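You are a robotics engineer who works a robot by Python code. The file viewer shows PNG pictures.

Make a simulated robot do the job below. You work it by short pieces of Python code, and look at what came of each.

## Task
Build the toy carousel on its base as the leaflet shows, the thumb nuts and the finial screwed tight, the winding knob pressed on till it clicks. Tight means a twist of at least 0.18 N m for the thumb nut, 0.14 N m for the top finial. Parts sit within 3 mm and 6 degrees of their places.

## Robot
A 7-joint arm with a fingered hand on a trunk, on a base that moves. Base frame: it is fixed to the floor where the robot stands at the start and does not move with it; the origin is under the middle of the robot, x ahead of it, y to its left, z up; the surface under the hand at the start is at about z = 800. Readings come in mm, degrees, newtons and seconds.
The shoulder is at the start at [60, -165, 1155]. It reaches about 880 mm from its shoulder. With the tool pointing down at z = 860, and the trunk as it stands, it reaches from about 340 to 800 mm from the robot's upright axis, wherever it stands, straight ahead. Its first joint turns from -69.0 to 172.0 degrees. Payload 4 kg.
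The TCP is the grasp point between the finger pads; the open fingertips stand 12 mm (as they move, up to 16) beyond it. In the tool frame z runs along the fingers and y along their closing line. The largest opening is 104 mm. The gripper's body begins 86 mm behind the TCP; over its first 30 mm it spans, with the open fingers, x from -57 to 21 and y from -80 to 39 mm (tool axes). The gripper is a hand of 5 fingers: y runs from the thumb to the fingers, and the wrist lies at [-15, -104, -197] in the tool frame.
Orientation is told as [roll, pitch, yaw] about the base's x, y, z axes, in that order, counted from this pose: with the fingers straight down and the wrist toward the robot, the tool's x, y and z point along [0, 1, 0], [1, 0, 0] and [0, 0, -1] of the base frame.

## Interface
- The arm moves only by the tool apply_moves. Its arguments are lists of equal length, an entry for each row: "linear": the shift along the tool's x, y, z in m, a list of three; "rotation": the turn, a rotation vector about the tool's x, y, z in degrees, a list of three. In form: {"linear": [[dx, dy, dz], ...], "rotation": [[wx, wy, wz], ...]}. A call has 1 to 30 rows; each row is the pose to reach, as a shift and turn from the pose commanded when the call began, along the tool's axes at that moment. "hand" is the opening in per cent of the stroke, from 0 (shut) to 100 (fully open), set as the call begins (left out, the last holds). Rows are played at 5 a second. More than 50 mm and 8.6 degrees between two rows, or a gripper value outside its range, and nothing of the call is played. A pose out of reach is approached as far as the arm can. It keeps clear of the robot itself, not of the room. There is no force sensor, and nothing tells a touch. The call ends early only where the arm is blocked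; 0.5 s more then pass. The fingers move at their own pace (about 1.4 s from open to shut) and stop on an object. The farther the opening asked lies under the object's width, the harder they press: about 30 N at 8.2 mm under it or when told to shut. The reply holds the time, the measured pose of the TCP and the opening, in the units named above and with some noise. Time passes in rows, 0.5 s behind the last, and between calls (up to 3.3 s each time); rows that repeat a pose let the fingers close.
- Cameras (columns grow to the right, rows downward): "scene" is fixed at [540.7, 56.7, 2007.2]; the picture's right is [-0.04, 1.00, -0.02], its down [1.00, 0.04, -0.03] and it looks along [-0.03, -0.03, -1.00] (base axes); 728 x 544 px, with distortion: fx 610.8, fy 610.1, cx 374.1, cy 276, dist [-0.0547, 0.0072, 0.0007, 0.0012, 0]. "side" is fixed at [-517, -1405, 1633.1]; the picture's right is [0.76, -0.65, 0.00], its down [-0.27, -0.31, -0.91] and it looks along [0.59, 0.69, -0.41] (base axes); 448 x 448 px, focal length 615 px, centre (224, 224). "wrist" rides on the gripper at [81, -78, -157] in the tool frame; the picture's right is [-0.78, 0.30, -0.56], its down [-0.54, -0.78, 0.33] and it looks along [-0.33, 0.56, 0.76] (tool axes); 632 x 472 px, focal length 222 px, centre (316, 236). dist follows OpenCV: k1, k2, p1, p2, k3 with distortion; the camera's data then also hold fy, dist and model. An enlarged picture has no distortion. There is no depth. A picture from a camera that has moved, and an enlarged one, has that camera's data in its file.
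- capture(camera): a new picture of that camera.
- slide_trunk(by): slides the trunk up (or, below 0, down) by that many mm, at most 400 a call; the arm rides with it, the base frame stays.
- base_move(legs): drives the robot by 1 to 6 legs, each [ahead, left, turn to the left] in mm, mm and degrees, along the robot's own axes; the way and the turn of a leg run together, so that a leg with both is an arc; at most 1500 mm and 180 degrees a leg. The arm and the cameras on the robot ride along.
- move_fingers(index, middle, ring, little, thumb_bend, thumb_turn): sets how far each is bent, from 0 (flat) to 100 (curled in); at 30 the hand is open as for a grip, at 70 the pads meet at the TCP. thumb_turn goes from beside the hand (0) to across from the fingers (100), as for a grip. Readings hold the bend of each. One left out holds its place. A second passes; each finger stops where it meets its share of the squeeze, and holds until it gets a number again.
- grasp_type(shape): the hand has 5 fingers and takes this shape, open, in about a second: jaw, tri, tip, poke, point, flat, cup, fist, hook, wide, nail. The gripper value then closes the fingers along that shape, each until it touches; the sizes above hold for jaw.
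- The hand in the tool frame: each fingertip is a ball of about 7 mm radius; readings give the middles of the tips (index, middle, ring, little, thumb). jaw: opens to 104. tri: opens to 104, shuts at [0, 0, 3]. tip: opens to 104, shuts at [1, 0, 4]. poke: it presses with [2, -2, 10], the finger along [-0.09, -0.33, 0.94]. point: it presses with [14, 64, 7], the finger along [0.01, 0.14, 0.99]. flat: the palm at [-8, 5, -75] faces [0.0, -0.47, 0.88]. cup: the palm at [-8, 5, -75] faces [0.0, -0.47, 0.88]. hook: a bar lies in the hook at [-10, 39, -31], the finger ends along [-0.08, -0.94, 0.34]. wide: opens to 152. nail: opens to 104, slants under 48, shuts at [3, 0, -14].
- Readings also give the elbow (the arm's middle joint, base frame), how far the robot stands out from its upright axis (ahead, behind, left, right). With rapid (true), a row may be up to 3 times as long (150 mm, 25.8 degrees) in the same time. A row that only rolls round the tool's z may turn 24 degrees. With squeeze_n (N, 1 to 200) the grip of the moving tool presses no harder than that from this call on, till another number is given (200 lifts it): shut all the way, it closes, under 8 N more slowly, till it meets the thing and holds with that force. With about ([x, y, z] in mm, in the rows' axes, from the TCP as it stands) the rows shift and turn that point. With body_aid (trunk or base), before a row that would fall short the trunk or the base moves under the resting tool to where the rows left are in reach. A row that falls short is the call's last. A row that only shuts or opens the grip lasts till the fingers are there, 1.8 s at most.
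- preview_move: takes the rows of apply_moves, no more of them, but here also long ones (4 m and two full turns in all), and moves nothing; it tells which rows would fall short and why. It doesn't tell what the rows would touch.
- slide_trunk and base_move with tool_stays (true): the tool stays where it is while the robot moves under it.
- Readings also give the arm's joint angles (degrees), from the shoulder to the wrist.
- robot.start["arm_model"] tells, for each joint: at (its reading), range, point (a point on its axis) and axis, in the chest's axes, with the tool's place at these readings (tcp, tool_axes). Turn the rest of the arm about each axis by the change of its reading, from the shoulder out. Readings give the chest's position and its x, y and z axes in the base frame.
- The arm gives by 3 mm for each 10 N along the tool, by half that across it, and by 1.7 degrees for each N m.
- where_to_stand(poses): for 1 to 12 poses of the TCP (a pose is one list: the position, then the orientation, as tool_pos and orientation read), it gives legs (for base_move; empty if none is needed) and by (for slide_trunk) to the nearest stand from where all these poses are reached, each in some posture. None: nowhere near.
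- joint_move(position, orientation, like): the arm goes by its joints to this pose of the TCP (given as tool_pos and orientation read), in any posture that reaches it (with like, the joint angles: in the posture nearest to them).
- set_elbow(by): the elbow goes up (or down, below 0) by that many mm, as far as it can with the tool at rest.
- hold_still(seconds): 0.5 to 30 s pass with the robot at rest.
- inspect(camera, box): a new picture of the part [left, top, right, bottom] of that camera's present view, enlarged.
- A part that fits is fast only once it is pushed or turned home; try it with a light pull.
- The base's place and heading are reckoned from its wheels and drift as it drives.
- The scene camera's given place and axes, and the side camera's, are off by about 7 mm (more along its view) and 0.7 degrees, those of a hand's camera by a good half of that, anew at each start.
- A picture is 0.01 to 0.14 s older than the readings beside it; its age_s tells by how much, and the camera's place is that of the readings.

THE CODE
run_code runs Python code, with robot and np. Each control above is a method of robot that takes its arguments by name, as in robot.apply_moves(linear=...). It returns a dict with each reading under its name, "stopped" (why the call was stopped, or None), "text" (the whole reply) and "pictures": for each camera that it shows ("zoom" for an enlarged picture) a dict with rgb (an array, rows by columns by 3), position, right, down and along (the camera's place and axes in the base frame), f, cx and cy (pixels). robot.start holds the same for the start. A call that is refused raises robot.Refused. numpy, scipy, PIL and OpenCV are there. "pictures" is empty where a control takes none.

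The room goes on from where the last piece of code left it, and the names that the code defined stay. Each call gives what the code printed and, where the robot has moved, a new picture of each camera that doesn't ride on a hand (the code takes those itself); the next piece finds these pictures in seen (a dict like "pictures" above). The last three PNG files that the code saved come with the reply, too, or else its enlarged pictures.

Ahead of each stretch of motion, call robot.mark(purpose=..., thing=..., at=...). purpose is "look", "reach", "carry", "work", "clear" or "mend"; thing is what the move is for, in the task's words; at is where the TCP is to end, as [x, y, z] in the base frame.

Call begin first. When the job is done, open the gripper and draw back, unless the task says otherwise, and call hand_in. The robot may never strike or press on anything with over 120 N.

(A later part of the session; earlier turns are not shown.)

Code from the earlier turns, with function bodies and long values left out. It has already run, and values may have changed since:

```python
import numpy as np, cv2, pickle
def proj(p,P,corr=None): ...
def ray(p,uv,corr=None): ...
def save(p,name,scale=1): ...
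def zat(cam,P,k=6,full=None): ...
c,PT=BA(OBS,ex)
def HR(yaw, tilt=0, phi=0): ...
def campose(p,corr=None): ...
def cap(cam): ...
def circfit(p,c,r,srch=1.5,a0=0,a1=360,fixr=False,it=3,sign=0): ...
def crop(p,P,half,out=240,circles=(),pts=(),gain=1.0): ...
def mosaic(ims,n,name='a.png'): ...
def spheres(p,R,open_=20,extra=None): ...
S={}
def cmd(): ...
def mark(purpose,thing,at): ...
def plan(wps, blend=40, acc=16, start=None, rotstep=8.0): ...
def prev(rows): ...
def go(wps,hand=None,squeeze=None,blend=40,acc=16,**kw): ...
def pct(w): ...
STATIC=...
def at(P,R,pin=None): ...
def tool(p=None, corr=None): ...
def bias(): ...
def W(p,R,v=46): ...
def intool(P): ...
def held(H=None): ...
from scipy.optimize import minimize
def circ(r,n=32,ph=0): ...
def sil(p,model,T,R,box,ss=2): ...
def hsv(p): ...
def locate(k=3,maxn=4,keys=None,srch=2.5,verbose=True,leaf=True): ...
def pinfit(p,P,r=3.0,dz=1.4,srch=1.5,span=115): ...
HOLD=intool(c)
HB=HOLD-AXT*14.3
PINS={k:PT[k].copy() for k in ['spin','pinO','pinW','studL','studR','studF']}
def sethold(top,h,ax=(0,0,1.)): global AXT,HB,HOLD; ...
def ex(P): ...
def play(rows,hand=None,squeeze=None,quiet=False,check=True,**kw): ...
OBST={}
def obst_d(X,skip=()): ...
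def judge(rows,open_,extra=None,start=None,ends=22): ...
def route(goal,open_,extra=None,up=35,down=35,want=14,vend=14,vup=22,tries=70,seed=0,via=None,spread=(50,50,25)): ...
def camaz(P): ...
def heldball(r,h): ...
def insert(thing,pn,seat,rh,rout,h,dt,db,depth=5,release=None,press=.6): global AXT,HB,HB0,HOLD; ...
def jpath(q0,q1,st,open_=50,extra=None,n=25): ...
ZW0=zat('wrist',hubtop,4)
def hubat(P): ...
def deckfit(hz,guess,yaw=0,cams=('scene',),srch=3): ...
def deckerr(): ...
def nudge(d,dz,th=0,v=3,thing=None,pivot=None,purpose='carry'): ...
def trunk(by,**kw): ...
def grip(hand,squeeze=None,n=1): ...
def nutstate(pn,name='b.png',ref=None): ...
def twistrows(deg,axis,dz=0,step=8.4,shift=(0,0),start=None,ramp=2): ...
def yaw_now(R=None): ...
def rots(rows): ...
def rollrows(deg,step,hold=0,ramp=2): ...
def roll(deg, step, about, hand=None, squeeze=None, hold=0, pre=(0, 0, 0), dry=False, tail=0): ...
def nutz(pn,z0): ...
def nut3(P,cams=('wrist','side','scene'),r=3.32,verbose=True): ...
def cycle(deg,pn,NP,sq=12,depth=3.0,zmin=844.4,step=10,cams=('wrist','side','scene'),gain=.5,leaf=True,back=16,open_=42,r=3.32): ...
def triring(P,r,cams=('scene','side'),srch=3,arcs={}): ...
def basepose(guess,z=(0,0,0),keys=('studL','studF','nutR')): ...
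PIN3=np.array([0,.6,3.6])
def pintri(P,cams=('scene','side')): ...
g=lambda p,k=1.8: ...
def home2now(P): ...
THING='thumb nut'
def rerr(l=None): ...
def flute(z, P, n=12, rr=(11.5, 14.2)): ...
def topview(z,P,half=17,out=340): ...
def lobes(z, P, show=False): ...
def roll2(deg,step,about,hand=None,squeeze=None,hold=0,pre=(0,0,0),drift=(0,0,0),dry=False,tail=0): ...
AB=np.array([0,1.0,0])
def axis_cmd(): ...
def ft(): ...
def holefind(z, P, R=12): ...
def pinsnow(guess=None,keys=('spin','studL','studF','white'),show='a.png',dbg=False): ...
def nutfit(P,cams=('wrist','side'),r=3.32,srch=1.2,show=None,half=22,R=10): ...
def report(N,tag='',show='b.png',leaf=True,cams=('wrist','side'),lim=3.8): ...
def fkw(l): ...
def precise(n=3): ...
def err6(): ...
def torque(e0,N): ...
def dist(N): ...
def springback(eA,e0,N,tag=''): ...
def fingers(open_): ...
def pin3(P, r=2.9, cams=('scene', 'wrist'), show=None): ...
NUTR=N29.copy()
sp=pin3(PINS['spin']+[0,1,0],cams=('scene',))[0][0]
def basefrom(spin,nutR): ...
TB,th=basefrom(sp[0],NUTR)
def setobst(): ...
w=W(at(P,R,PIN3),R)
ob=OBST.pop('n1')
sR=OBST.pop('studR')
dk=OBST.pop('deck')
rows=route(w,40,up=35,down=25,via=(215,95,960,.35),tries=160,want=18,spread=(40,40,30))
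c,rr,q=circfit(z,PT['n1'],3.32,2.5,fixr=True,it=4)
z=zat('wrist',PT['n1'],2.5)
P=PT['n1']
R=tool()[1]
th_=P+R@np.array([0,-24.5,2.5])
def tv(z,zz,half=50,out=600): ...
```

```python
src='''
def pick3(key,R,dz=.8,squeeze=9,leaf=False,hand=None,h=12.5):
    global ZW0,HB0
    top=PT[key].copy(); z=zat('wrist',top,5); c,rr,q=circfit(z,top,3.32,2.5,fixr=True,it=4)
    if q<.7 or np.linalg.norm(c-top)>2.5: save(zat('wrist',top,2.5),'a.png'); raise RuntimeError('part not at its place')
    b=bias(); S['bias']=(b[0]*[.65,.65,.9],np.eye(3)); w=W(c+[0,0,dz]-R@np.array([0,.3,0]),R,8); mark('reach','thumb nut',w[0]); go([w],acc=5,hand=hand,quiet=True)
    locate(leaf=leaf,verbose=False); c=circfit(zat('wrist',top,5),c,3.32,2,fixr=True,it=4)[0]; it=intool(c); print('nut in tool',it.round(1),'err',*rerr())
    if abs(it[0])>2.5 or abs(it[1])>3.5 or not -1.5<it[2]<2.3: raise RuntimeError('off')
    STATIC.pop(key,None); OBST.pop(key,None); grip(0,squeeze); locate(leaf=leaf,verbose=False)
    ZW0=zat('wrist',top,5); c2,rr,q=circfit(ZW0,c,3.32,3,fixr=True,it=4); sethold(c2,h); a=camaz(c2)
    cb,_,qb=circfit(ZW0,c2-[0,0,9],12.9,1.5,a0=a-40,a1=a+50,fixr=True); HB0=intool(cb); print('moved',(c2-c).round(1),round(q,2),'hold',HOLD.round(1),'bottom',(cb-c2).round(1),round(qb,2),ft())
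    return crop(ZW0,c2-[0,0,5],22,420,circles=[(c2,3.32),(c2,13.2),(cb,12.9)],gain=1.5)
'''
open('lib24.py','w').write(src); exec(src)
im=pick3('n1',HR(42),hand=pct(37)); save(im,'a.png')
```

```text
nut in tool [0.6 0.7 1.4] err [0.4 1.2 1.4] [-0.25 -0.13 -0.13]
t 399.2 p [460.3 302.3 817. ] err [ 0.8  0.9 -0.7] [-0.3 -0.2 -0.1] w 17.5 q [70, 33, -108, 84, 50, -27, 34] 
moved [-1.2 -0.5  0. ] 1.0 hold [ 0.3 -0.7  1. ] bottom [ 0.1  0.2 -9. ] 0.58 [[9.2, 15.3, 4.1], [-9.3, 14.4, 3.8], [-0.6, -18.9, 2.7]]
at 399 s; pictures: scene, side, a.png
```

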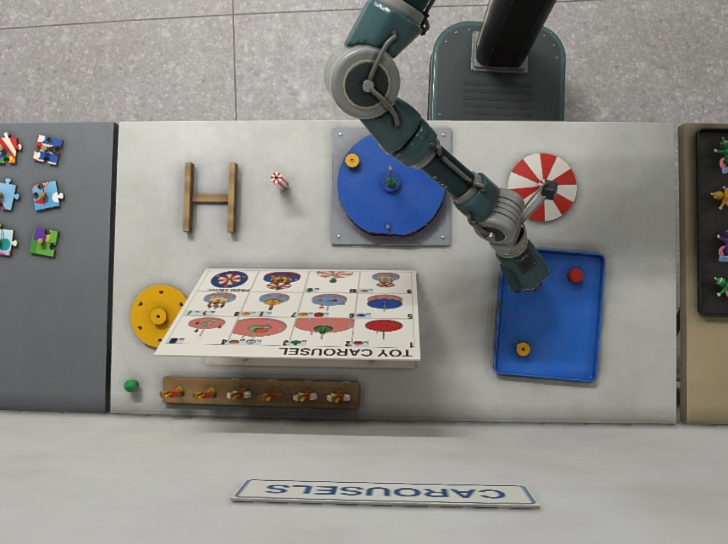

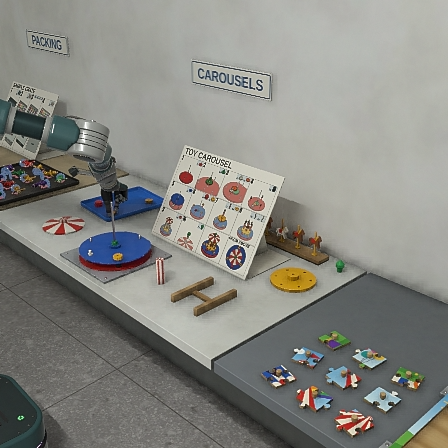

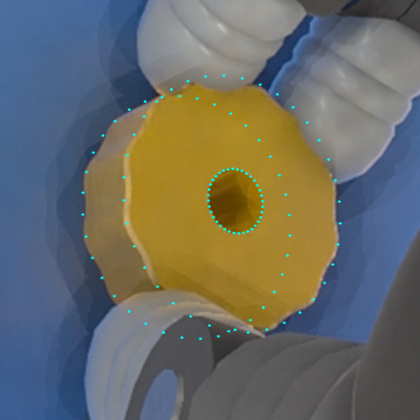

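```python
SL=np.array([276.5,118.5,844.4]); R=HR(44); S['bias']=(np.array([-.8,.5,1.0]),np.eye(3))
w=W(SL+[0,0,4.5]-R@HB,R); ob=OBST.pop('studL')
rows=route(w,20,extra=heldball(12,12),up=40,down=22,via=(360,235,885,.5),tries=80,want=17,vup=16,vend=9)
print(prev(rows))
for p,R_ in rows: 
    d=obst_d(spheres(p,R_,20,heldball(12,12))); k=min(d,key=d.get); print(p.round(),round(yaw_now(R_)),k,round(d[k]),'spin',round(d['spin']))
```

```text
route 12 via [324.8 171.7 869.4   0.5] ((21.9, 'spin'), 358, 511)
every row is in reach
[460. 301. 829.] 42 roof 61 spin 182
[459. 301. 844.] 42 roof 65 spin 183
[452. 294. 857.] 42 roof 66 spin 177
[429. 272. 860.] 42 roof 58 spin 149
[397. 241. 863.] 42 roof 55 spin 114
[365. 211. 866.] 43 deck 60 spin 84
[334. 180. 869.] 43 deck 33 spin 61
[305. 149. 875.] 43 deck 23 spin 34
[286. 127. 881.] 44 spin 22 spin 22
[279. 119. 878.] 44 spin 19 spin 19
[278. 118. 869.] 44 deck 17 spin 18
[278. 118. 861.] 44 deck 9 spin 18
at 399 s; pictures: scene, side
```

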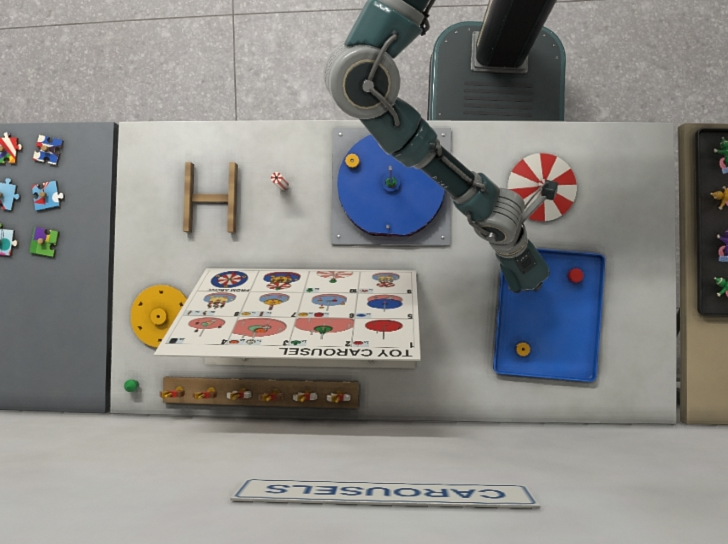

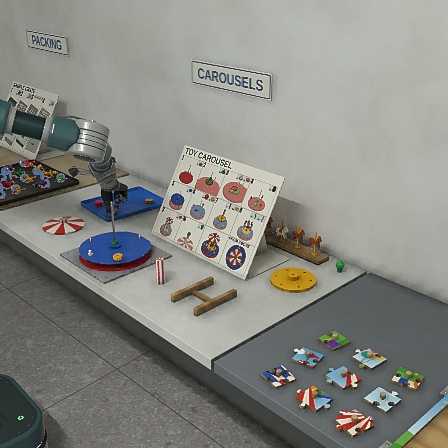

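```python
cp,cR=cmd()
rows=plan([(cp+[0,0,45],cR,16),((cp+w[0])/2*[1,1,0]+[-8,8,892],HR(43)),(w[0]+[0,0,22],w[1]),(w[0],w[1],9)],blend=[28,110,14])
print(judge(rows,20,heldball(12,12)))
mark('carry','thumb nut',w[0]); play(rows+[rows[-1]]*2); print(locate(),S['r']['elbow'])
def nuthand(show=True):
    z=zat('wrist',held(),5); c,rr,q=circfit(z,held(),3.32,2.5,fixr=True,it=4); a=camaz(c)
    cb,_,qb=circfit(z,held(HB0),12.9,1.5,a0=a-40,a1=a+50,fixr=True); dt=c-held(); db=cb-held(HB0); print('in hand: top',dt.round(2),round(q,2),'bottom',db.round(2),round(qb,2),ft())
    return z,dt,db
z,dt,db=nuthand()
o,ims=pin3(SL,cams=('wrist',)); print(o); zs=zat('side',SL+[0,0,8],6)
print('nut bottom',held(HB).round(1))
mosaic([crop(z,held()-[0,0,10],26,480,circles=[(held(),3.32),(held(),13.2),(SL,2.5)],gain=1.5),crop(zs,SL+[0,0,8],26,480,circles=[(held(),3.32),(held(),13.2),(SL,2.5)],gain=1.5)],2)
```

```text
((21.7, 'spin'), 356, 511, np.float64(316.6448395638546))
t 402.4 p [277.  121.2 862.1] err [-1.1  2.9  0.7] [ 0.1  0.  -0.1] w 17.8 q [69, 77, -113, 120, 43, -20, 24] 
loc n 7 1 rms 0.62 sd [0.5 0.7 0.6] true-cmd [-0.8  1.7  0.4] [ 0.1 -0.1 -0.1] true-cam [ 0.7  0.5 -0.4] true-read [ 0.3 -1.3 -0.2]
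{'n3': ([-0.8, 0.5], 0.8)} [43.5, -163.5, 1243.7]
in hand: top [ 0.34 -0.33  0.  ] 0.88 bottom [ 0.12 -0.43  0.  ] 0.61 [[9.2, 15.3, 4.1], [-9.3, 14.4, 3.8], [-0.6, -18.9, 2.7]]
[(array([278.74, 118.62, 844.4 ]), 0.6708860759493671)]
nut bottom [276.5 119.7 848.3]
at 402 s; pictures: scene, side, a.png
```

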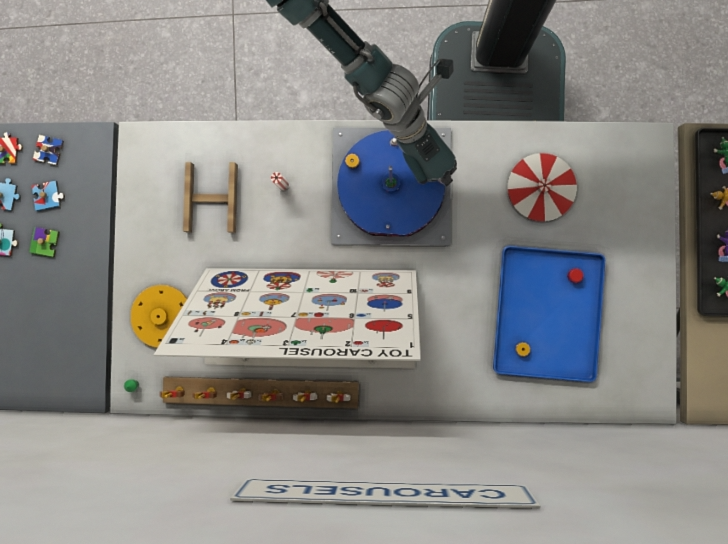

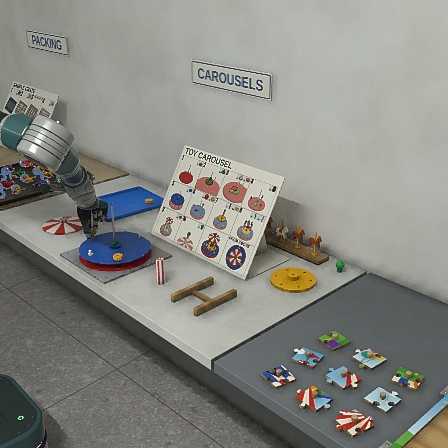

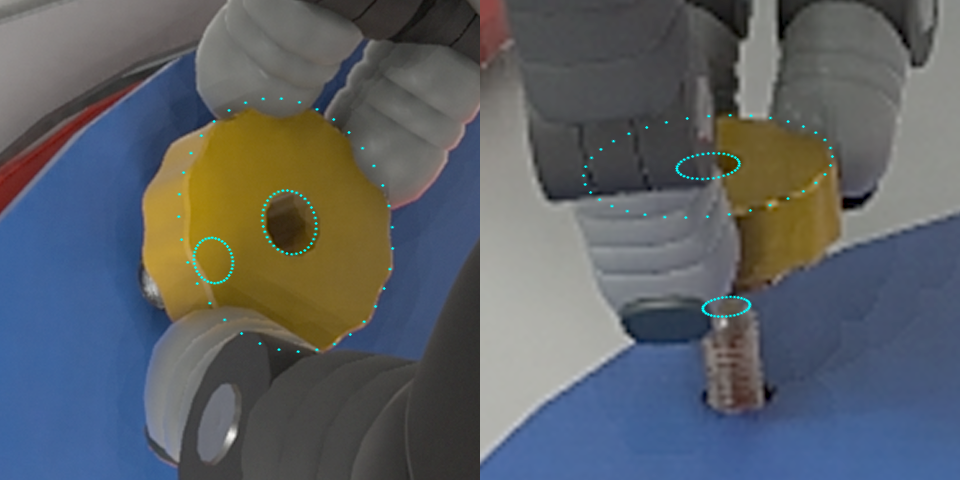

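```python
SL=np.array([276.7,118.4,844.4]); HOLD=intool(held()+dt); HB=intool(held(HB)+(dt+db)/2); HB0=intool(held(HB0)+db)
cp,cR=cmd(); t=cp+[0,-.3,-3.2]; mark('carry','thumb nut',t-[0,0,8]); play([((cp+t)/2,cR),(t,cR),(t,cR)],quiet=True); locate()
z,dt,db=nuthand(); print('bottom - stud',(held(HB)-SL).round(2)); zs=zat('side',SL+[0,0,8],6)
mosaic([crop(z,held()-[0,0,10],26,480,circles=[(held(),3.32),(held(),13.2),(SL-[0,0,10.8],3)],gain=1.5),crop(zs,SL+[0,0,8],26,480,circles=[(held(),3.32),(held(),13.2),(SL-[0,0,10.8],3)],gain=1.5)],2)
```

```text
loc n 9 1 rms 5.21 sd [0.4 0.6 0.6] true-cmd [-0.1  0.9  0.2] [ 0.  -0.1 -0.1] true-cam [ 0.2 -0.   0.3] true-read [ 0.5 -0.3  0.9]
in hand: top [-0.01  0.02  0.  ] 0.94 bottom [0.2  0.25 0.  ] 0.64 [[9.2, 15.3, 4.1], [-9.3, 14.4, 3.8], [-0.6, -18.9, 2.7]]
bottom - stud [ 0.77 -0.21  0.52]
at 403 s; pictures: scene, side, a.png
```

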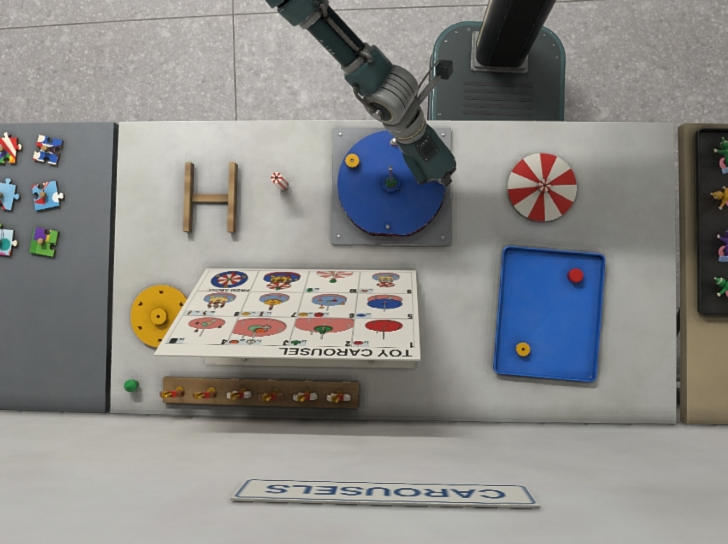

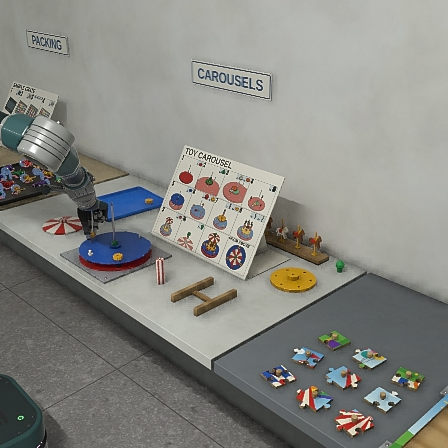

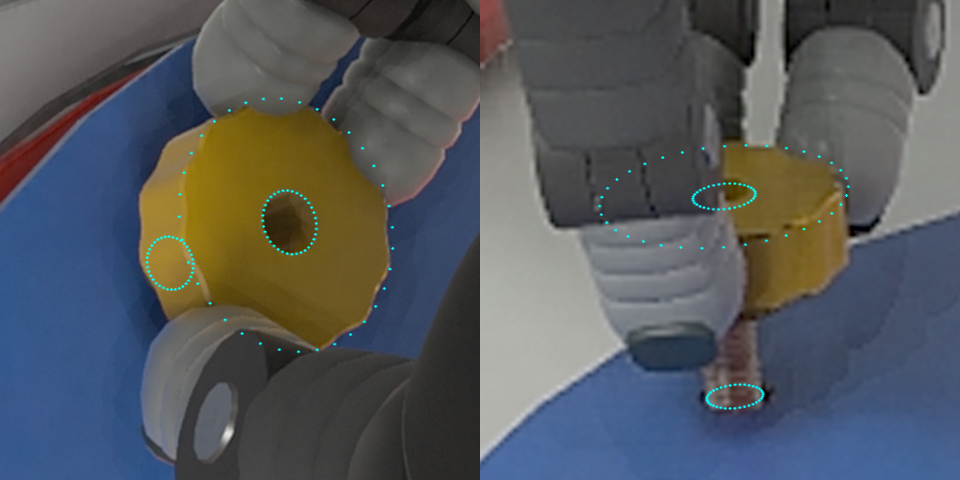

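```python
cp,cR=cmd(); t=cp+[-.4,-.1,-4.2]; play([(cp+(t-cp)*s,cR) for s in(.33,.67,1)],quiet=True); locate()
z,dt,db=nuthand(); print('bottom - stud',(held(HB)-SL).round(2)); zs=zat('side',SL+[0,0,8],6)
mosaic([crop(z,held()-[0,0,10],26,480,circles=[(held(),3.32),(held(),13.2)],gain=1.5),crop(zs,SL+[0,0,8],26,480,circles=[(held(),3.32),(held(),13.2),(SL-[0,0,10.8],3)],gain=1.5)],2)
```

```text
loc n 12 1 rms 2.68 sd [0.5 0.6 0.7] true-cmd [-0.2  0.9  1.9] [ 0.1 -0.1 -0.1] true-cam [ 1.5  0.2 -0.5] true-read [ 0.2 -0.7  2.5]
in hand: top [0.   0.04 0.  ] 0.94 bottom [0.23 0.28 0.  ] 0.64 [[9.2, 15.3, 4.1], [-9.3, 14.4, 3.8], [-0.6, -18.9, 2.7]]
bottom - stud [ 0.22 -0.24 -1.99]
at 404 s; pictures: scene, side, a.png
```

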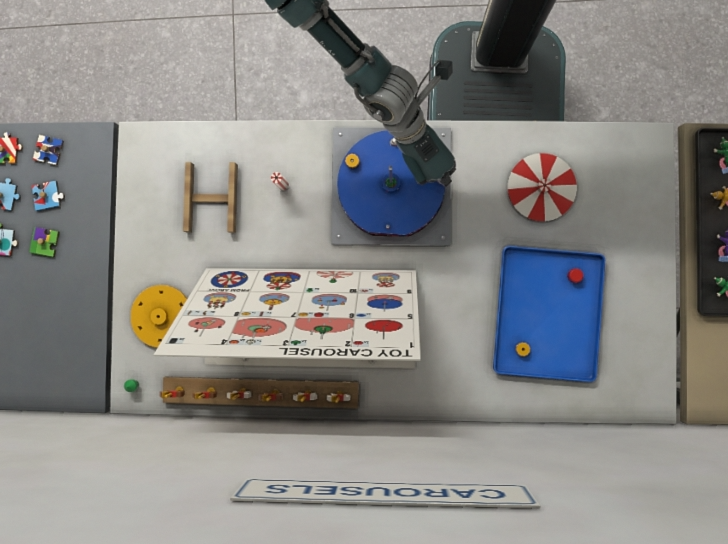

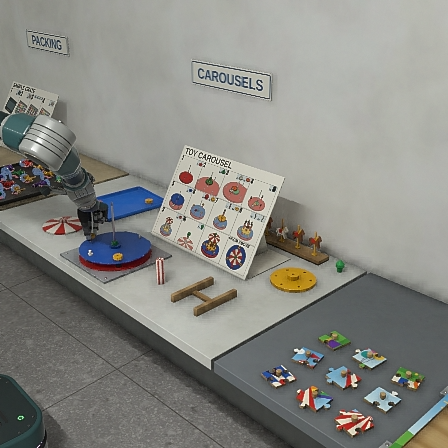

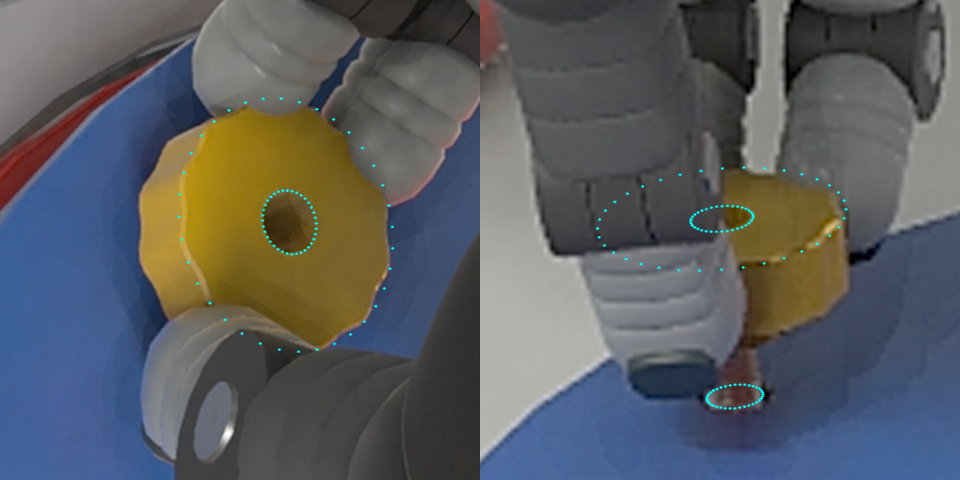

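```python
cp,cR=cmd(); print(held().round(1)); t=cp+[0,0,-4.2]; mark('carry','thumb nut',t); play([(cp+(t-cp)*s,cR) for s in(.33,.67,1)],quiet=True); locate()
z,dt,db=nuthand(); print('top',held().round(2)); zs=zat('side',SL+[0,0,8],6)
mosaic([crop(z,held()-[0,0,10],26,480,circles=[(held(),3.32),(held(),13.2)],gain=1.5),crop(zs,SL+[0,0,8],26,480,circles=[(held(),3.32),(held(),13.2),(SL-[0,0,10.8],3)],gain=1.5)],2)
for d in(140,150,160,170): print(d,roll2(d,10,HOLD[:2],dry=True))
```

```text
[277.  118.1 854.9]
loc n 9 1 rms 0.37 sd [0.4 0.7 0.6] true-cmd [-0.5  0.8  1.6] [ 0.1 -0.1 -0.1] true-cam [ 0.  -0.7  0. ] true-read [-0.3  0.6  1.5]
in hand: top [-0.15  0.16  0.  ] 1.0 bottom [0.12 0.38 0.  ] 0.61 [[9.2, 15.3, 4.1], [-9.3, 14.4, 3.8], [-0.6, -18.9, 2.7]]
top [276.81 117.99 850.37]
140 (16, 'every row is in reach')
150 (17, 'every row is in reach')
160 (18, 'would fall short: row 17, 18 (row 17: joint 6, 7 at its end (1 is at the shoulder); short by 2.0 mm and 6.0 degrees; another posture of the arm reaches the last pose; with body_aid the robot looks for a place from which the rows are in reach)')
170 (19, 'would fall short: row 17, 18, 19 (row 17: joint 6, 7 at its end (1 is at the shoulder); short by 1.0 mm and 10.0 degrees; another posture of the arm reaches the last pose; with body_aid the robot looks for a place from which the rows are in reach)')
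at 405 s; pictures: scene, side, a.png
```

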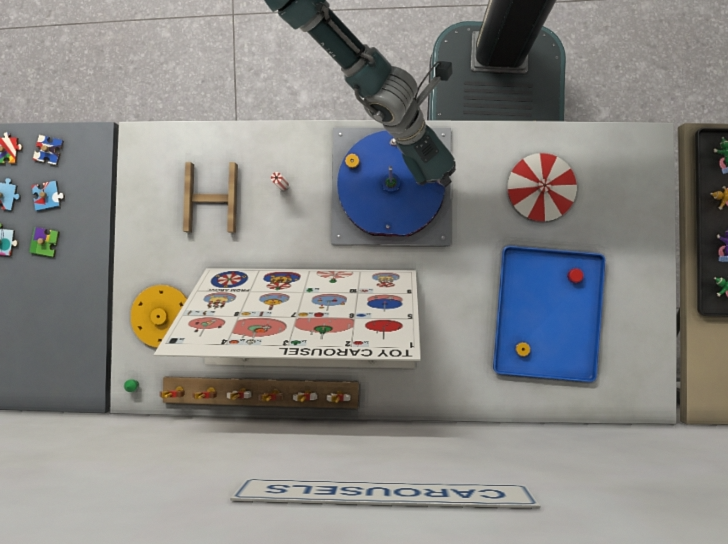

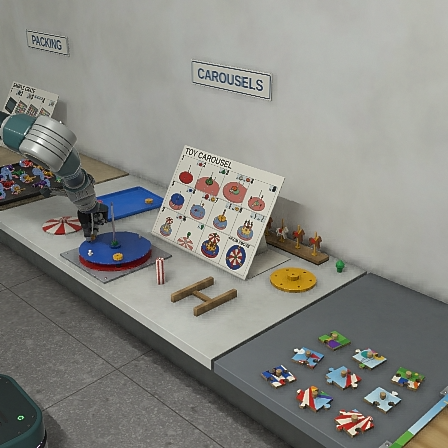

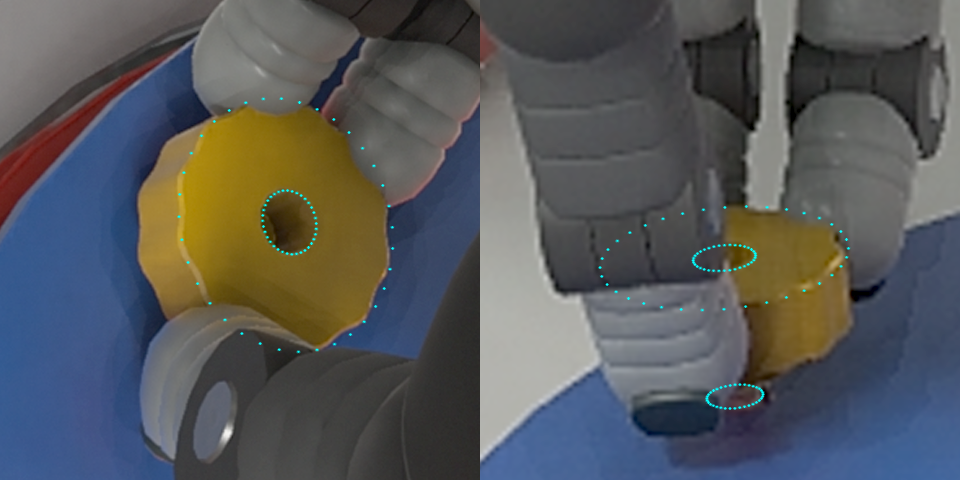

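```python
N=held().copy(); print(lobes(z,N+dt))
mark('work','thumb nut',cmd()[0]); roll2(145,8.5,HOLD[:2],drift=(0,0,-.9))
N1,lb=report(N-[0,0,.2],'s1',lim=4); print(S['r']['elbow'],S['r']['joint angles'])
```

```text
(21.8, 0.29, 156)
s1 yaw -101 err [-1.3  0.4  0.6] [-0.09 -0.03 -0.39] nut [277.79 118.54 850.54] [1.0, 0.68] 0.79 in tool [ 1.4 -2.  -1.1] lobes (1.5, 0.28, 112) w 17.7 [[7.9, 13.2, 4.0], [-9.1, 14.0, 3.3], [-0.6, -18.9, 2.7]]
Traceback (most recent call last):
  File "code165", line 3, in <module>
    N1,lb=report(N-[0,0,.2],'s1',lim=4); print(S['r']['elbow'],S['r']['joint angles'])
          ~~~~~~^^^^^^^^^^^^^^^^^^^^^^^
RuntimeError: doubtful measurement
at 409 s; pictures: scene, side, b.png
```

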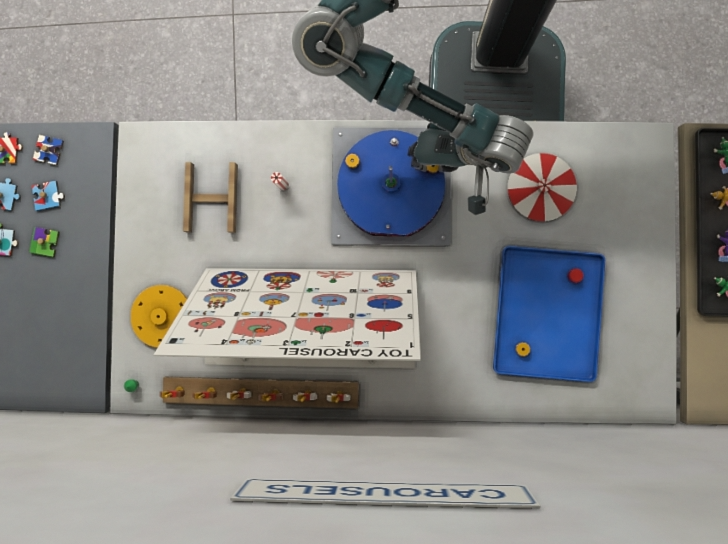

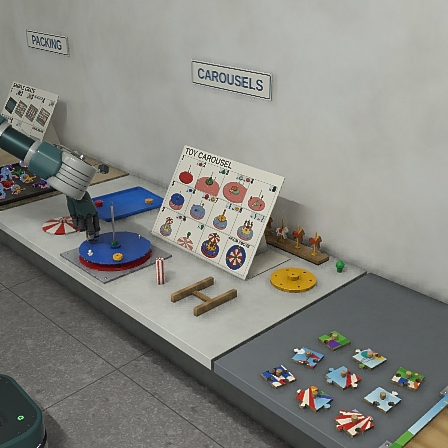

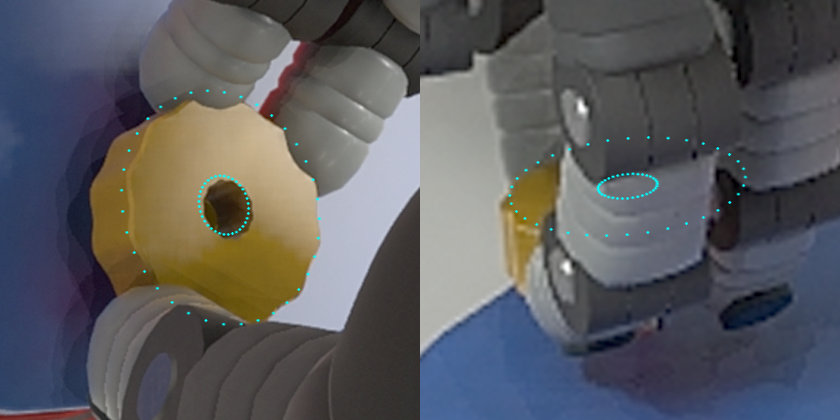

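```python
src='''
NUTM=[(circ(12.95,48),0,-9.),(circ(6.5,24),-9,-12.5)]
def basenow(verbose=False):
    global TB,NUTR,SPIN
    f=cap('scene'); p=zat('scene',NUTR,6,f); c,sc=holefind(p,NUTR,7); c,_,q=circfit(p,c,13.0,1.2,fixr=True,it=4)
    p2=zat('scene',SPIN,6,f); best=max((pinfit(p2,SPIN+[dx,dy,0],2.9,2.0,srch=1.5) for dx in(-1.5,0,1.5) for dy in(-1.5,0,1.5)),key=lambda x:x[1])
    ok=q>.4 and best[1]>.75 and abs(np.linalg.norm((c-best[0])[:2])-86)<1.5
    if ok: NUTR=c; SPIN=best[0]; TB,th=basefrom(SPIN,NUTR); S['th']=th
    if verbose or not ok: print('base',c.round(1),round(q,2),best[0].round(1),round(best[1],2),'turn %.1f'%S.get('th',0),ok)
    return ok
def zside(P,show=None):
    p=zat('side',P-[0,0,5],6); h,s,v=hsv(p); fg=(h>14)&(h<35)&(s>105); bg=((h>98)&(h<125)&(s>90))|((s<35)&(v>150)&False)
    t,R=campose(p); rt=R[:,0]*[1,1,0]; rt/=np.linalg.norm(rt); c=proj(p,P-[0,0,5]); b=[int(c[0]-34),int(c[1]-26),int(c[0]+34),int(c[1]+26)]
    k=4; big=dict(p,f=p['f']*k,cx=(p['cx']-b[0])*k,cy=(p['cy']-b[1])*k); big.pop('fy',None); im=cv2.resize(p['rgb'][b[1]:b[3],b[0]:b[2]],None,fx=k,fy=k,interpolation=cv2.INTER_CUBIC).astype(np.float32)
    y=np.clip(((im[...,0]+im[...,1])/2-im[...,2])/(im.max(2)+15),-1,1); fg=np.clip((y-.12)/.3,0,1); bg=np.clip((-y-.08)/.25,0,1); box=[0,0,im.shape[1],im.shape[0]]
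    def cost(x):
        m=sil(big,NUTM,P+rt*x[0]+[0,0,x[1]],np.eye(3),box); return float((fg*(1-m)).sum()+(bg*m).sum())+8*x[0]**2
    G=[(cost((a,z)),a,z) for a in(-1,0,1) for z in np.arange(-2,2.1,.5)]; _,a,z=min(G); r=minimize(cost,[a,z],method='Nelder-Mead',options=dict(initial_simplex=[[a,z],[a+.4,z],[a,z+.3]],xatol=.02,fatol=.5))
    Q=P+rt*r.x[0]+[0,0,r.x[1]]; m=sil(big,NUTM,Q,np.eye(3),box)>.5; im=im.clip(0,255).astype(np.uint8); im[m^(cv2.erode(m.astype(np.uint8),np.ones((2,2)))>0)]=(255,0,255)
    return Q,round(float(r.x[0]),2),round(r.fun),cv2.resize(im,None,fx=1.5,fy=1.5)
'''
open('lib25.py','w').write(src); exec(src); SPIN=sp[0].copy()
basenow(True); SLo=np.array([.6,0,0]); print(TB(PINS['studL'])+SLo)
a=zside(np.r_[NUTR[:2],846.6]); b=zside(np.r_[(TB(PINS['studL'])+SLo)[:2],850.3]); print(a[:3],b[:3]); mosaic([a[3],b[3]],2)
print(S['r']['elbow'],S['r']['joint angles'])
```

```text
base [273.4 -37.3 846.6] 0.51 [311.1  40.  973.7] 0.93 turn -3.6 True
[277.07 118.69 844.32]
(array([273.42, -37.28, 846.42]), -0.04, 254) (array([269.49, 125.27, 853.77]), -10.04, 1191)
[147.7, -61.0, 1118.3] [48.4, 44.6, -83.2, 110.3, 47.0, -115.6, 168.2]
at 409 s; pictures: a.png
```

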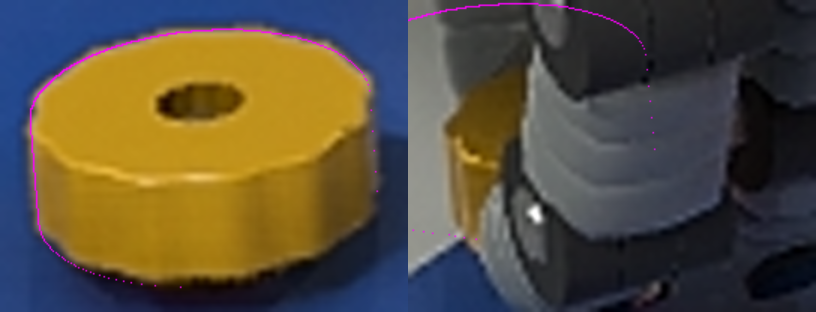

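```python
src=open('lib25.py').read().replace("bg=np.clip((-y-.08)/.25,0,1)","bg=np.clip((-y-.27)/.15,0,1)").replace("+8*x[0]**2","+25*x[0]**2"); open('lib25.py','w').write(src); exec(src)
src='''
def inhandnut(P):
    z=zat('wrist',P,5); c,sc=holefind(z,P,9); c,_,q=circfit(z,c,3.32,1,fixr=True,it=3); return z,c,q
def back(deg,P,open_=40,b=(-.8,.6,1.0),dz=.4,step=16):
    want=np.array([P[0],P[1],max(P[2]+dz,847.2)])-b; pre=want-axis_cmd(); pre[np.abs(pre)<.25]=0
    if np.linalg.norm(pre)>5: raise RuntimeError('big shift %s'%pre)
    mark('work',THING,want); roll2(-deg,step,AB,hand=pct(open_),hold=2,pre=pre)
def fwd(deg,sq=9,step=10,hold=3):
    mark('work',THING,axis_cmd()); roll2(deg,step,AB,hand=0,squeeze=sq,hold=hold)
def look(P,tag,side=False,leaf=False):
    locate(verbose=False,leaf=leaf); z,c,q=inhandnut(P); lb=lobes(z,c); it=intool(c); ims=[crop(z,c-[0,0,3],22,312,circles=[(c,3.32),(c,13.2)],gain=1.4)]; Q=None
    s='%s yaw %.0f in tool %s q %.2f lobes %s w %.1f elbow %.0f'%(tag,yaw_now(),it.round(1),q,lb,S['r']['grip_width'],S['r']['elbow'][2])
    if side: Q,a,cst,im=zside(P); ims.append(im); s+=' z %.2f side %.1f cost %d'%(Q[2],a,cst)
    print(s); return it,q,lb,Q,ims
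'''
open('lib26.py','w').write(src); exec(src)
P=np.r_[(TB(PINS['studL'])+SLo)[:2],850.3]
back(145,P); basenow(True); P[:2]=(TB(PINS['studL'])+SLo)[:2]
it,q,lb,Q,ims=look(P,'open',side=True); mosaic(ims,2)
```

```text
base [273.  -36.7 846.6] 0.58 [311.   40.3 973.7] 0.96 turn -3.8 True
open yaw 44 in tool [0.5 1.3 0.9] q 1.00 lobes (29.8, 0.28, 268) w 40.3 elbow 1257 z 850.40 side 0.4 cost 205
at 413 s; pictures: scene, side, a.png
```

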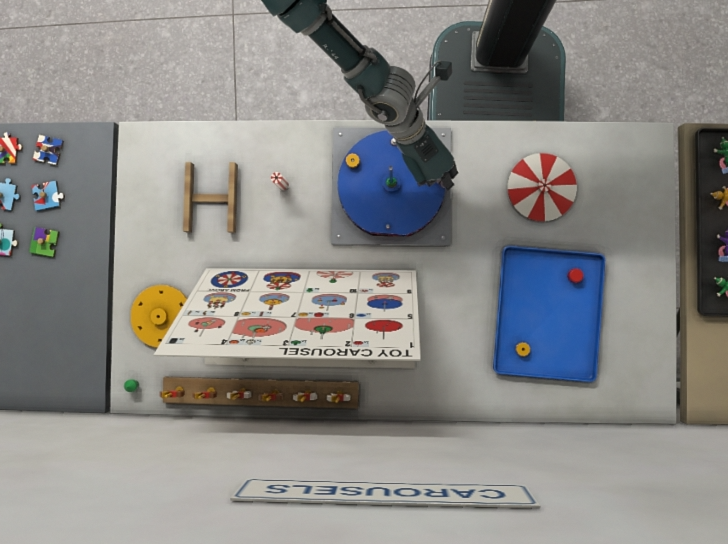

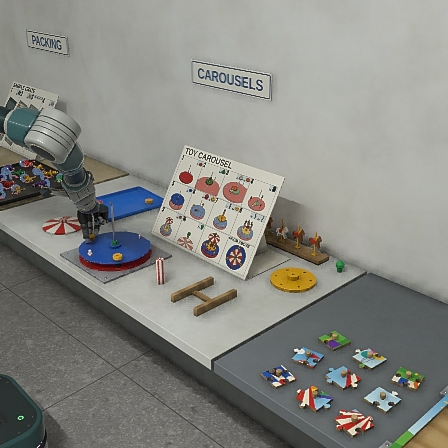

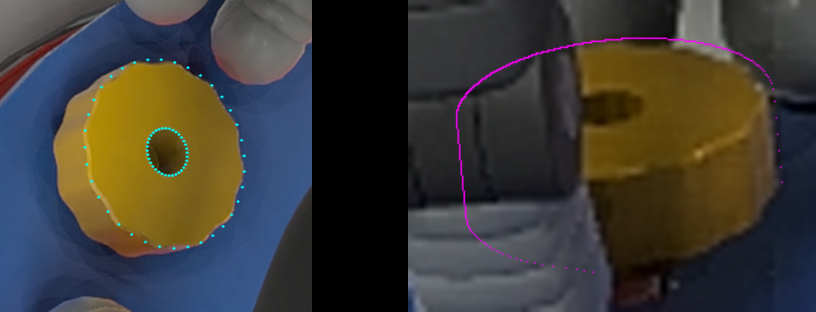

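```python
src='''
def zhole(P):
    p=zat('side',P,6); best=max((circfit(p,P+[0,0,dz],3.32,1.2,fixr=True,it=4) for dz in(-.6,0,.6)),key=lambda f:f[2]); t,d=ray(p,proj(p,best[0])); s=((P[:2]-t[:2])@d[:2])/(d[:2]@d[:2]); Q=t+s*d
    return round(float(Q[2]),2),round(best[2],2),round(float(np.linalg.norm(Q[:2]-P[:2])),1)
def spin(n,deg,key,off,zstop=0,sq=9,b=(-.8,.6,1.0)):
    global P,LB
    ims=[]
    for i in range(n):
        if P[2]-deg/360<zstop: break
        fwd(deg,sq); P[2]-=deg/360; it,q,lb,_,im=look(P,' end ')
        if q<.7 or abs(it[0])>4.5: mosaic(ims+im,4); raise RuntimeError('check the grip')
        if basenow(): P[:2]=(TB(PINS[key])+off)[:2]
        back(deg,P,b=b)
        if basenow(): P[:2]=(TB(PINS[key])+off)[:2]
        it,q,lb,Q,im=look(P,'open ',side=True); ims+=[im[1]]; slip=(lb[0]-(LB-deg)+15)%30-15; LB=lb[0]; print('   expected z %.2f'%P[2],'hole',zhole(P),'slip %.1f'%slip,'base %.1f'%S['th'])
        if q<.7 or abs(it[0])>3 or abs(it[1])>4 or abs(slip)>7: mosaic(ims+im,4); raise RuntimeError('check')
    mosaic(ims,4)
'''
open('lib27.py','w').write(src); exec(src)
LB=lb[0]; print(zhole(P)); spin(3,145,'studL',SLo)
```

```text
(849.96, 0.6, 0.6)
 end  yaw -101 in tool [0.5 0.7 0.6] q 1.00 lobes (3.9, 0.33, 91) w 16.7 elbow 1122
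open  yaw 44 in tool [0.4 1.1 1.6] q 1.00 lobes (5.3, 0.29, 280) w 39.0 elbow 1258 z 849.88 side 0.3 cost 176
   expected z 849.90 hole (849.53, 0.6, 0.7) slip 0.5 base -3.9
 end  yaw -101 in tool [0.1 0.8 0.8] q 1.00 lobes (5.9, 0.34, 98) w 17.2 elbow 1121
open  yaw 44 in tool [-0.2 -0.5  1.2] q 1.00 lobes (8.7, 0.29, 281) w 39.0 elbow 1260 z 849.39 side 0.2 cost 176
   expected z 849.49 hole (849.13, 0.59, 0.4) slip -1.6 base -3.9
 end  yaw -101 in tool [-0.2  0.7  1.4] q 0.98 lobes (10.2, 0.3, 119) w 17.5 elbow 1120
open  yaw 44 in tool [1.5 0.3 0.1] q 1.00 lobes (11.2, 0.29, 292) w 39.8 elbow 1260 z 849.07 side 0.2 cost 142
   expected z 849.09 hole (848.69, 0.66, 0.5) slip -2.5 base -3.8
at 441 s; pictures: scene, side, a.png
```

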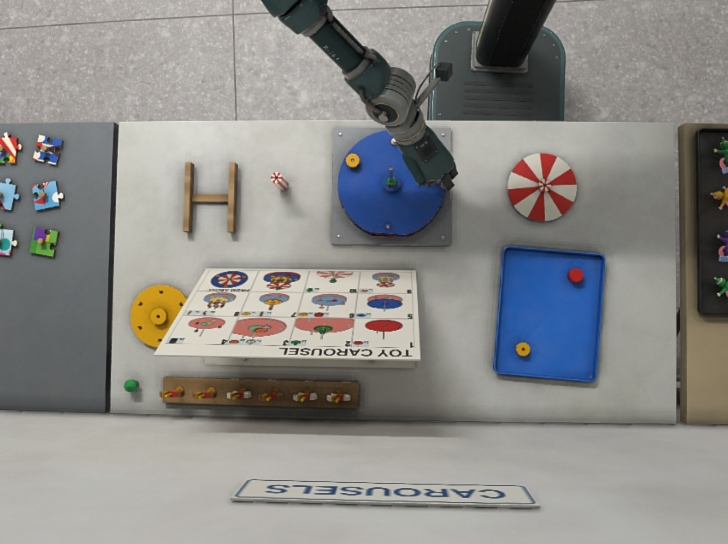

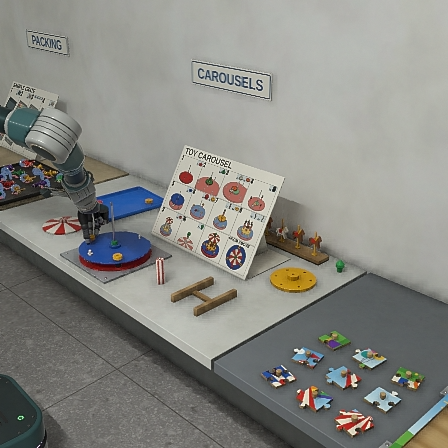

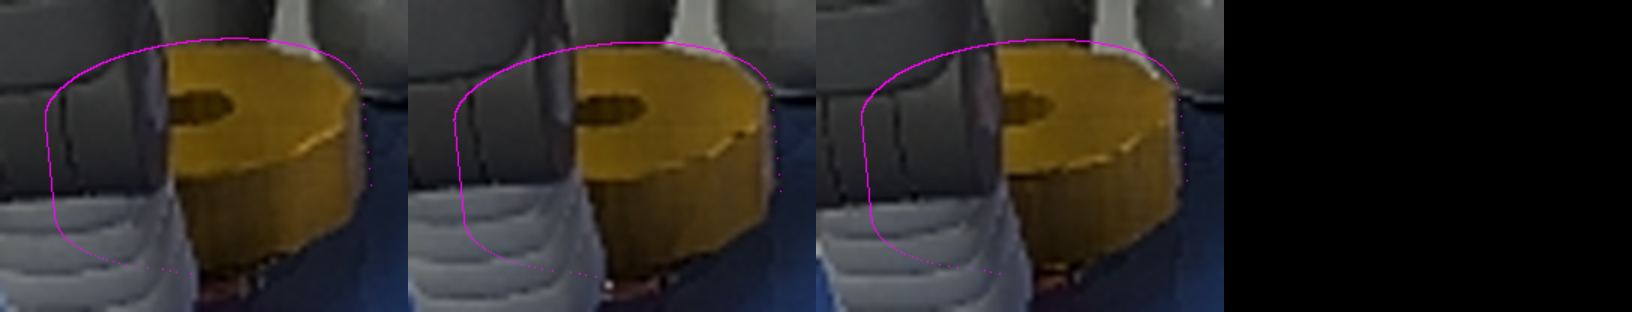

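```python
print('tight nut, same measures:',zhole(np.r_[NUTR[:2],846.5]),zside(np.r_[NUTR[:2],846.5])[0][2].round(2))
P[2]=848.9
spin(4,145,'studL',SLo)
```

```text
tight nut, same measures: (846.78, 0.72, 0.0) 846.41
 end  yaw -101 in tool [ 1.3  0.4 -0.1] q 0.99 lobes (19.7, 0.34, 108) w 19.2 elbow 1119
open  yaw 44 in tool [ 0.4  0.1 -0.2] q 1.00 lobes (20.2, 0.28, 291) w 40.1 elbow 1254 z 848.59 side 0.3 cost 106
   expected z 848.50 hole (848.27, 0.61, 0.5) slip 4.0 base -3.8
 end  yaw -101 in tool [ 0.4  0.8 -0.3] q 0.98 lobes (1.9, 0.28, 130) w 19.2 elbow 1120
open  yaw 44 in tool [0.5 0.1 1.4] q 1.00 lobes (2.3, 0.29, 285) w 39.1 elbow 1259 z 848.26 side 0.2 cost 91
   expected z 848.09 hole (847.9, 0.48, 0.5) slip 7.1 base -3.9
Traceback (most recent call last):
  File "code169", line 3, in <module>
    spin(4,145,'studL',SLo)
    ~~~~^^^^^^^^^^^^^^^^^^^
RuntimeError: check
at 460 s; pictures: scene, side, a.png
```

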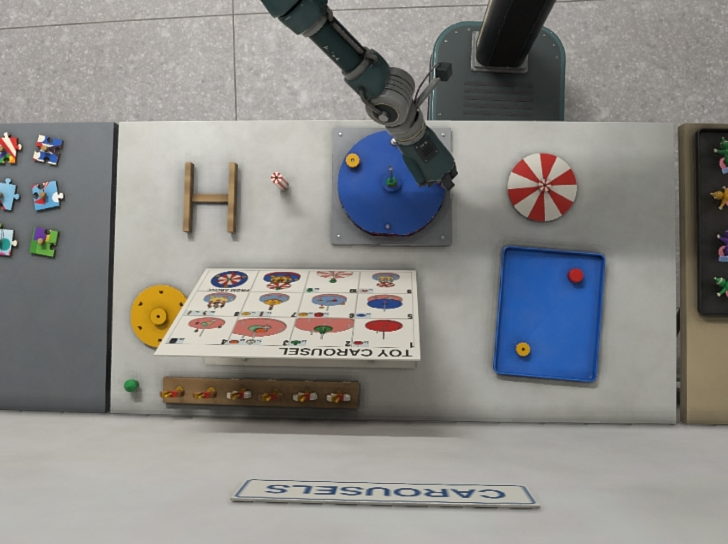

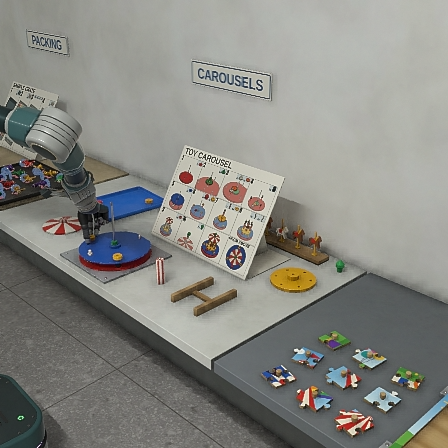

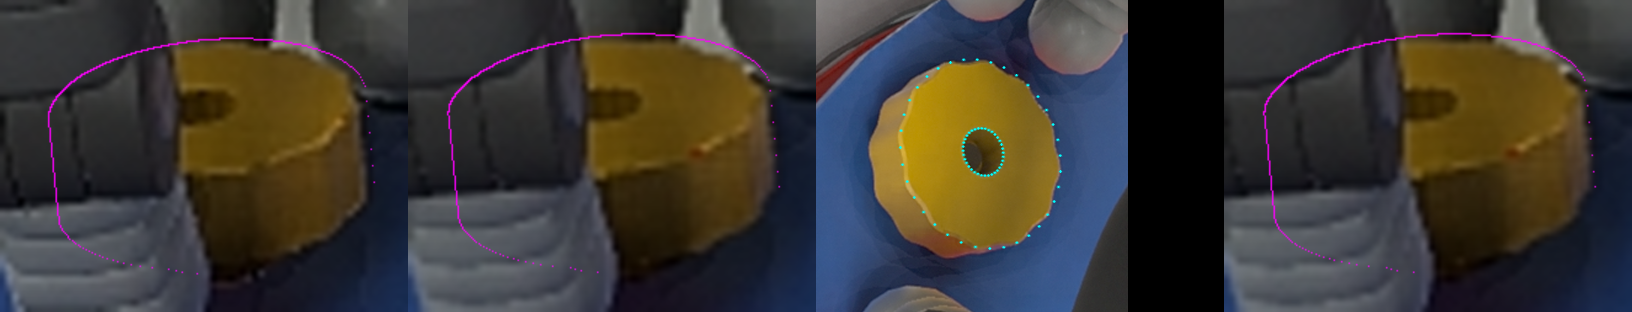

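```python
src=open('lib27.py').read().replace('abs(slip)>7','abs(slip)>10'); open('lib27.py','w').write(src); exec(src)
P[2]=848.05; spin(2,145,'studL',SLo)
```

```text
end  yaw -101 in tool [0.2 0.2 1.1] q 0.91 lobes (8.1, 0.29, 134) w 16.7 elbow 1118
open  yaw 44 in tool [ 0.8 -0.3 -0. ] q 1.00 lobes (8.3, 0.28, 295) w 40.1 elbow 1257 z 847.87 side 0.4 cost 143
   expected z 847.65 hole (847.65, 0.6, 0.5) slip 1.0 base -3.7
 end  yaw -101 in tool [ 0.8  0.8 -0.1] q 0.90 lobes (10.4, 0.28, 113) w 17.7 elbow 1120
open  yaw 44 in tool [ 0.  -0.4  0.7] q 1.00 lobes (10.7, 0.28, 295) w 39.7 elbow 1254 z 847.50 side 0.2 cost 143
   expected z 847.24 hole (847.2, 0.74, 0.5) slip -2.6 base -3.6
at 479 s; pictures: scene, side, a.png
```

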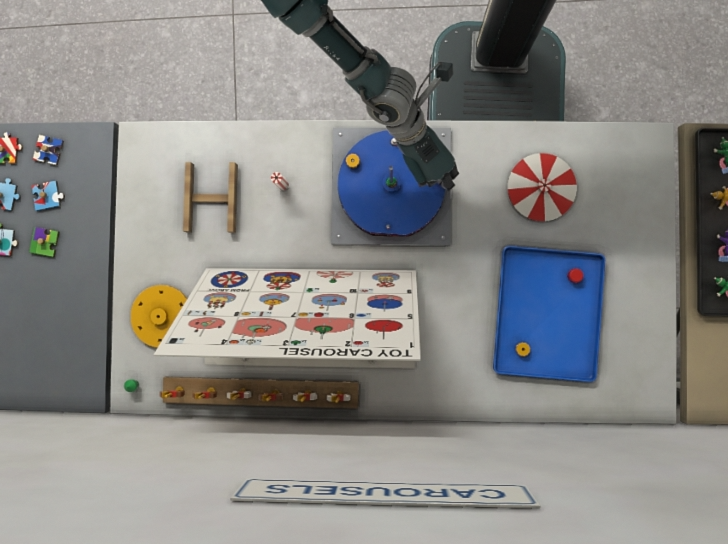

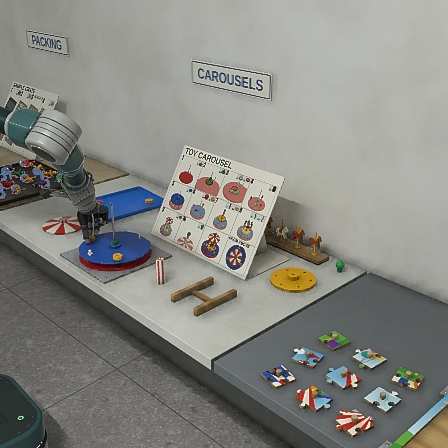

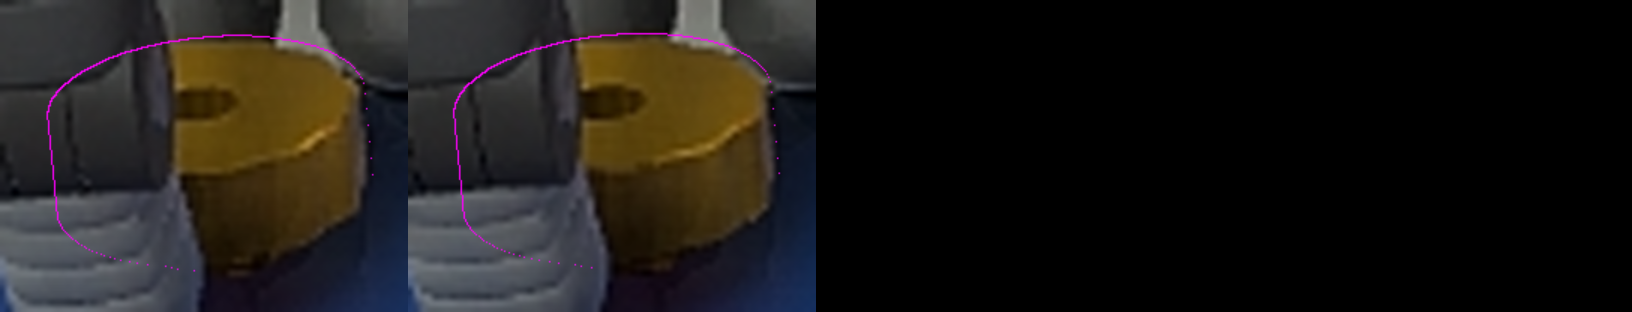

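```python
P[2]=847.33; spin(1,145,'studL',SLo)
def seg_turn(segs,sq=9,leaf=True,first=True):
    global LB,P
    ims=[]
    for i,d in enumerate(segs):
        if i==0 and first: fwd(d,sq)
        else: roll2(d,10,AB)
        it,q,lb,_,im=look(P,' seg ',leaf=leaf); ims+=im; slip=(lb[0]-(LB-d)+15)%30-15; LB=lb[0]; print('    slip %.1f'%slip,ft(),rerr()[0],rerr()[1])
        if q<.7 or abs(it[0])>3 or abs(slip)>7: mosaic(ims,4,'b.png'); return False
        P[2]-=d/360
    mosaic(ims,4,'b.png'); return True
print(seg_turn([45,45,45]))
```

```text
end  yaw -101 in tool [ 0.8  0.1 -0.8] q 0.88 lobes (12.8, 0.31, 139) w 18.4 elbow 1119
open  yaw 44 in tool [ 0.4 -0.6 -0.3] q 1.00 lobes (13.9, 0.28, 296) w 40.7 elbow 1255 z 847.12 side -0.0 cost 95
   expected z 846.93 hole (846.73, 0.59, 0.5) slip -1.8 base -3.7
 seg  yaw -1 in tool [-0.2  0.4 -0.2] q 1.00 lobes (6.9, 0.27, 195) w 19.7 elbow 1206
    slip 8.0 [[9.3, 15.6, 3.6], [-9.0, 15.8, 3.6], [-1.6, -17.0, 3.1]] [-0.8  0.7  0.4] [-0.27 -0.   -0.16]
False
at 492 s; pictures: scene, side, a.png, b.png
```

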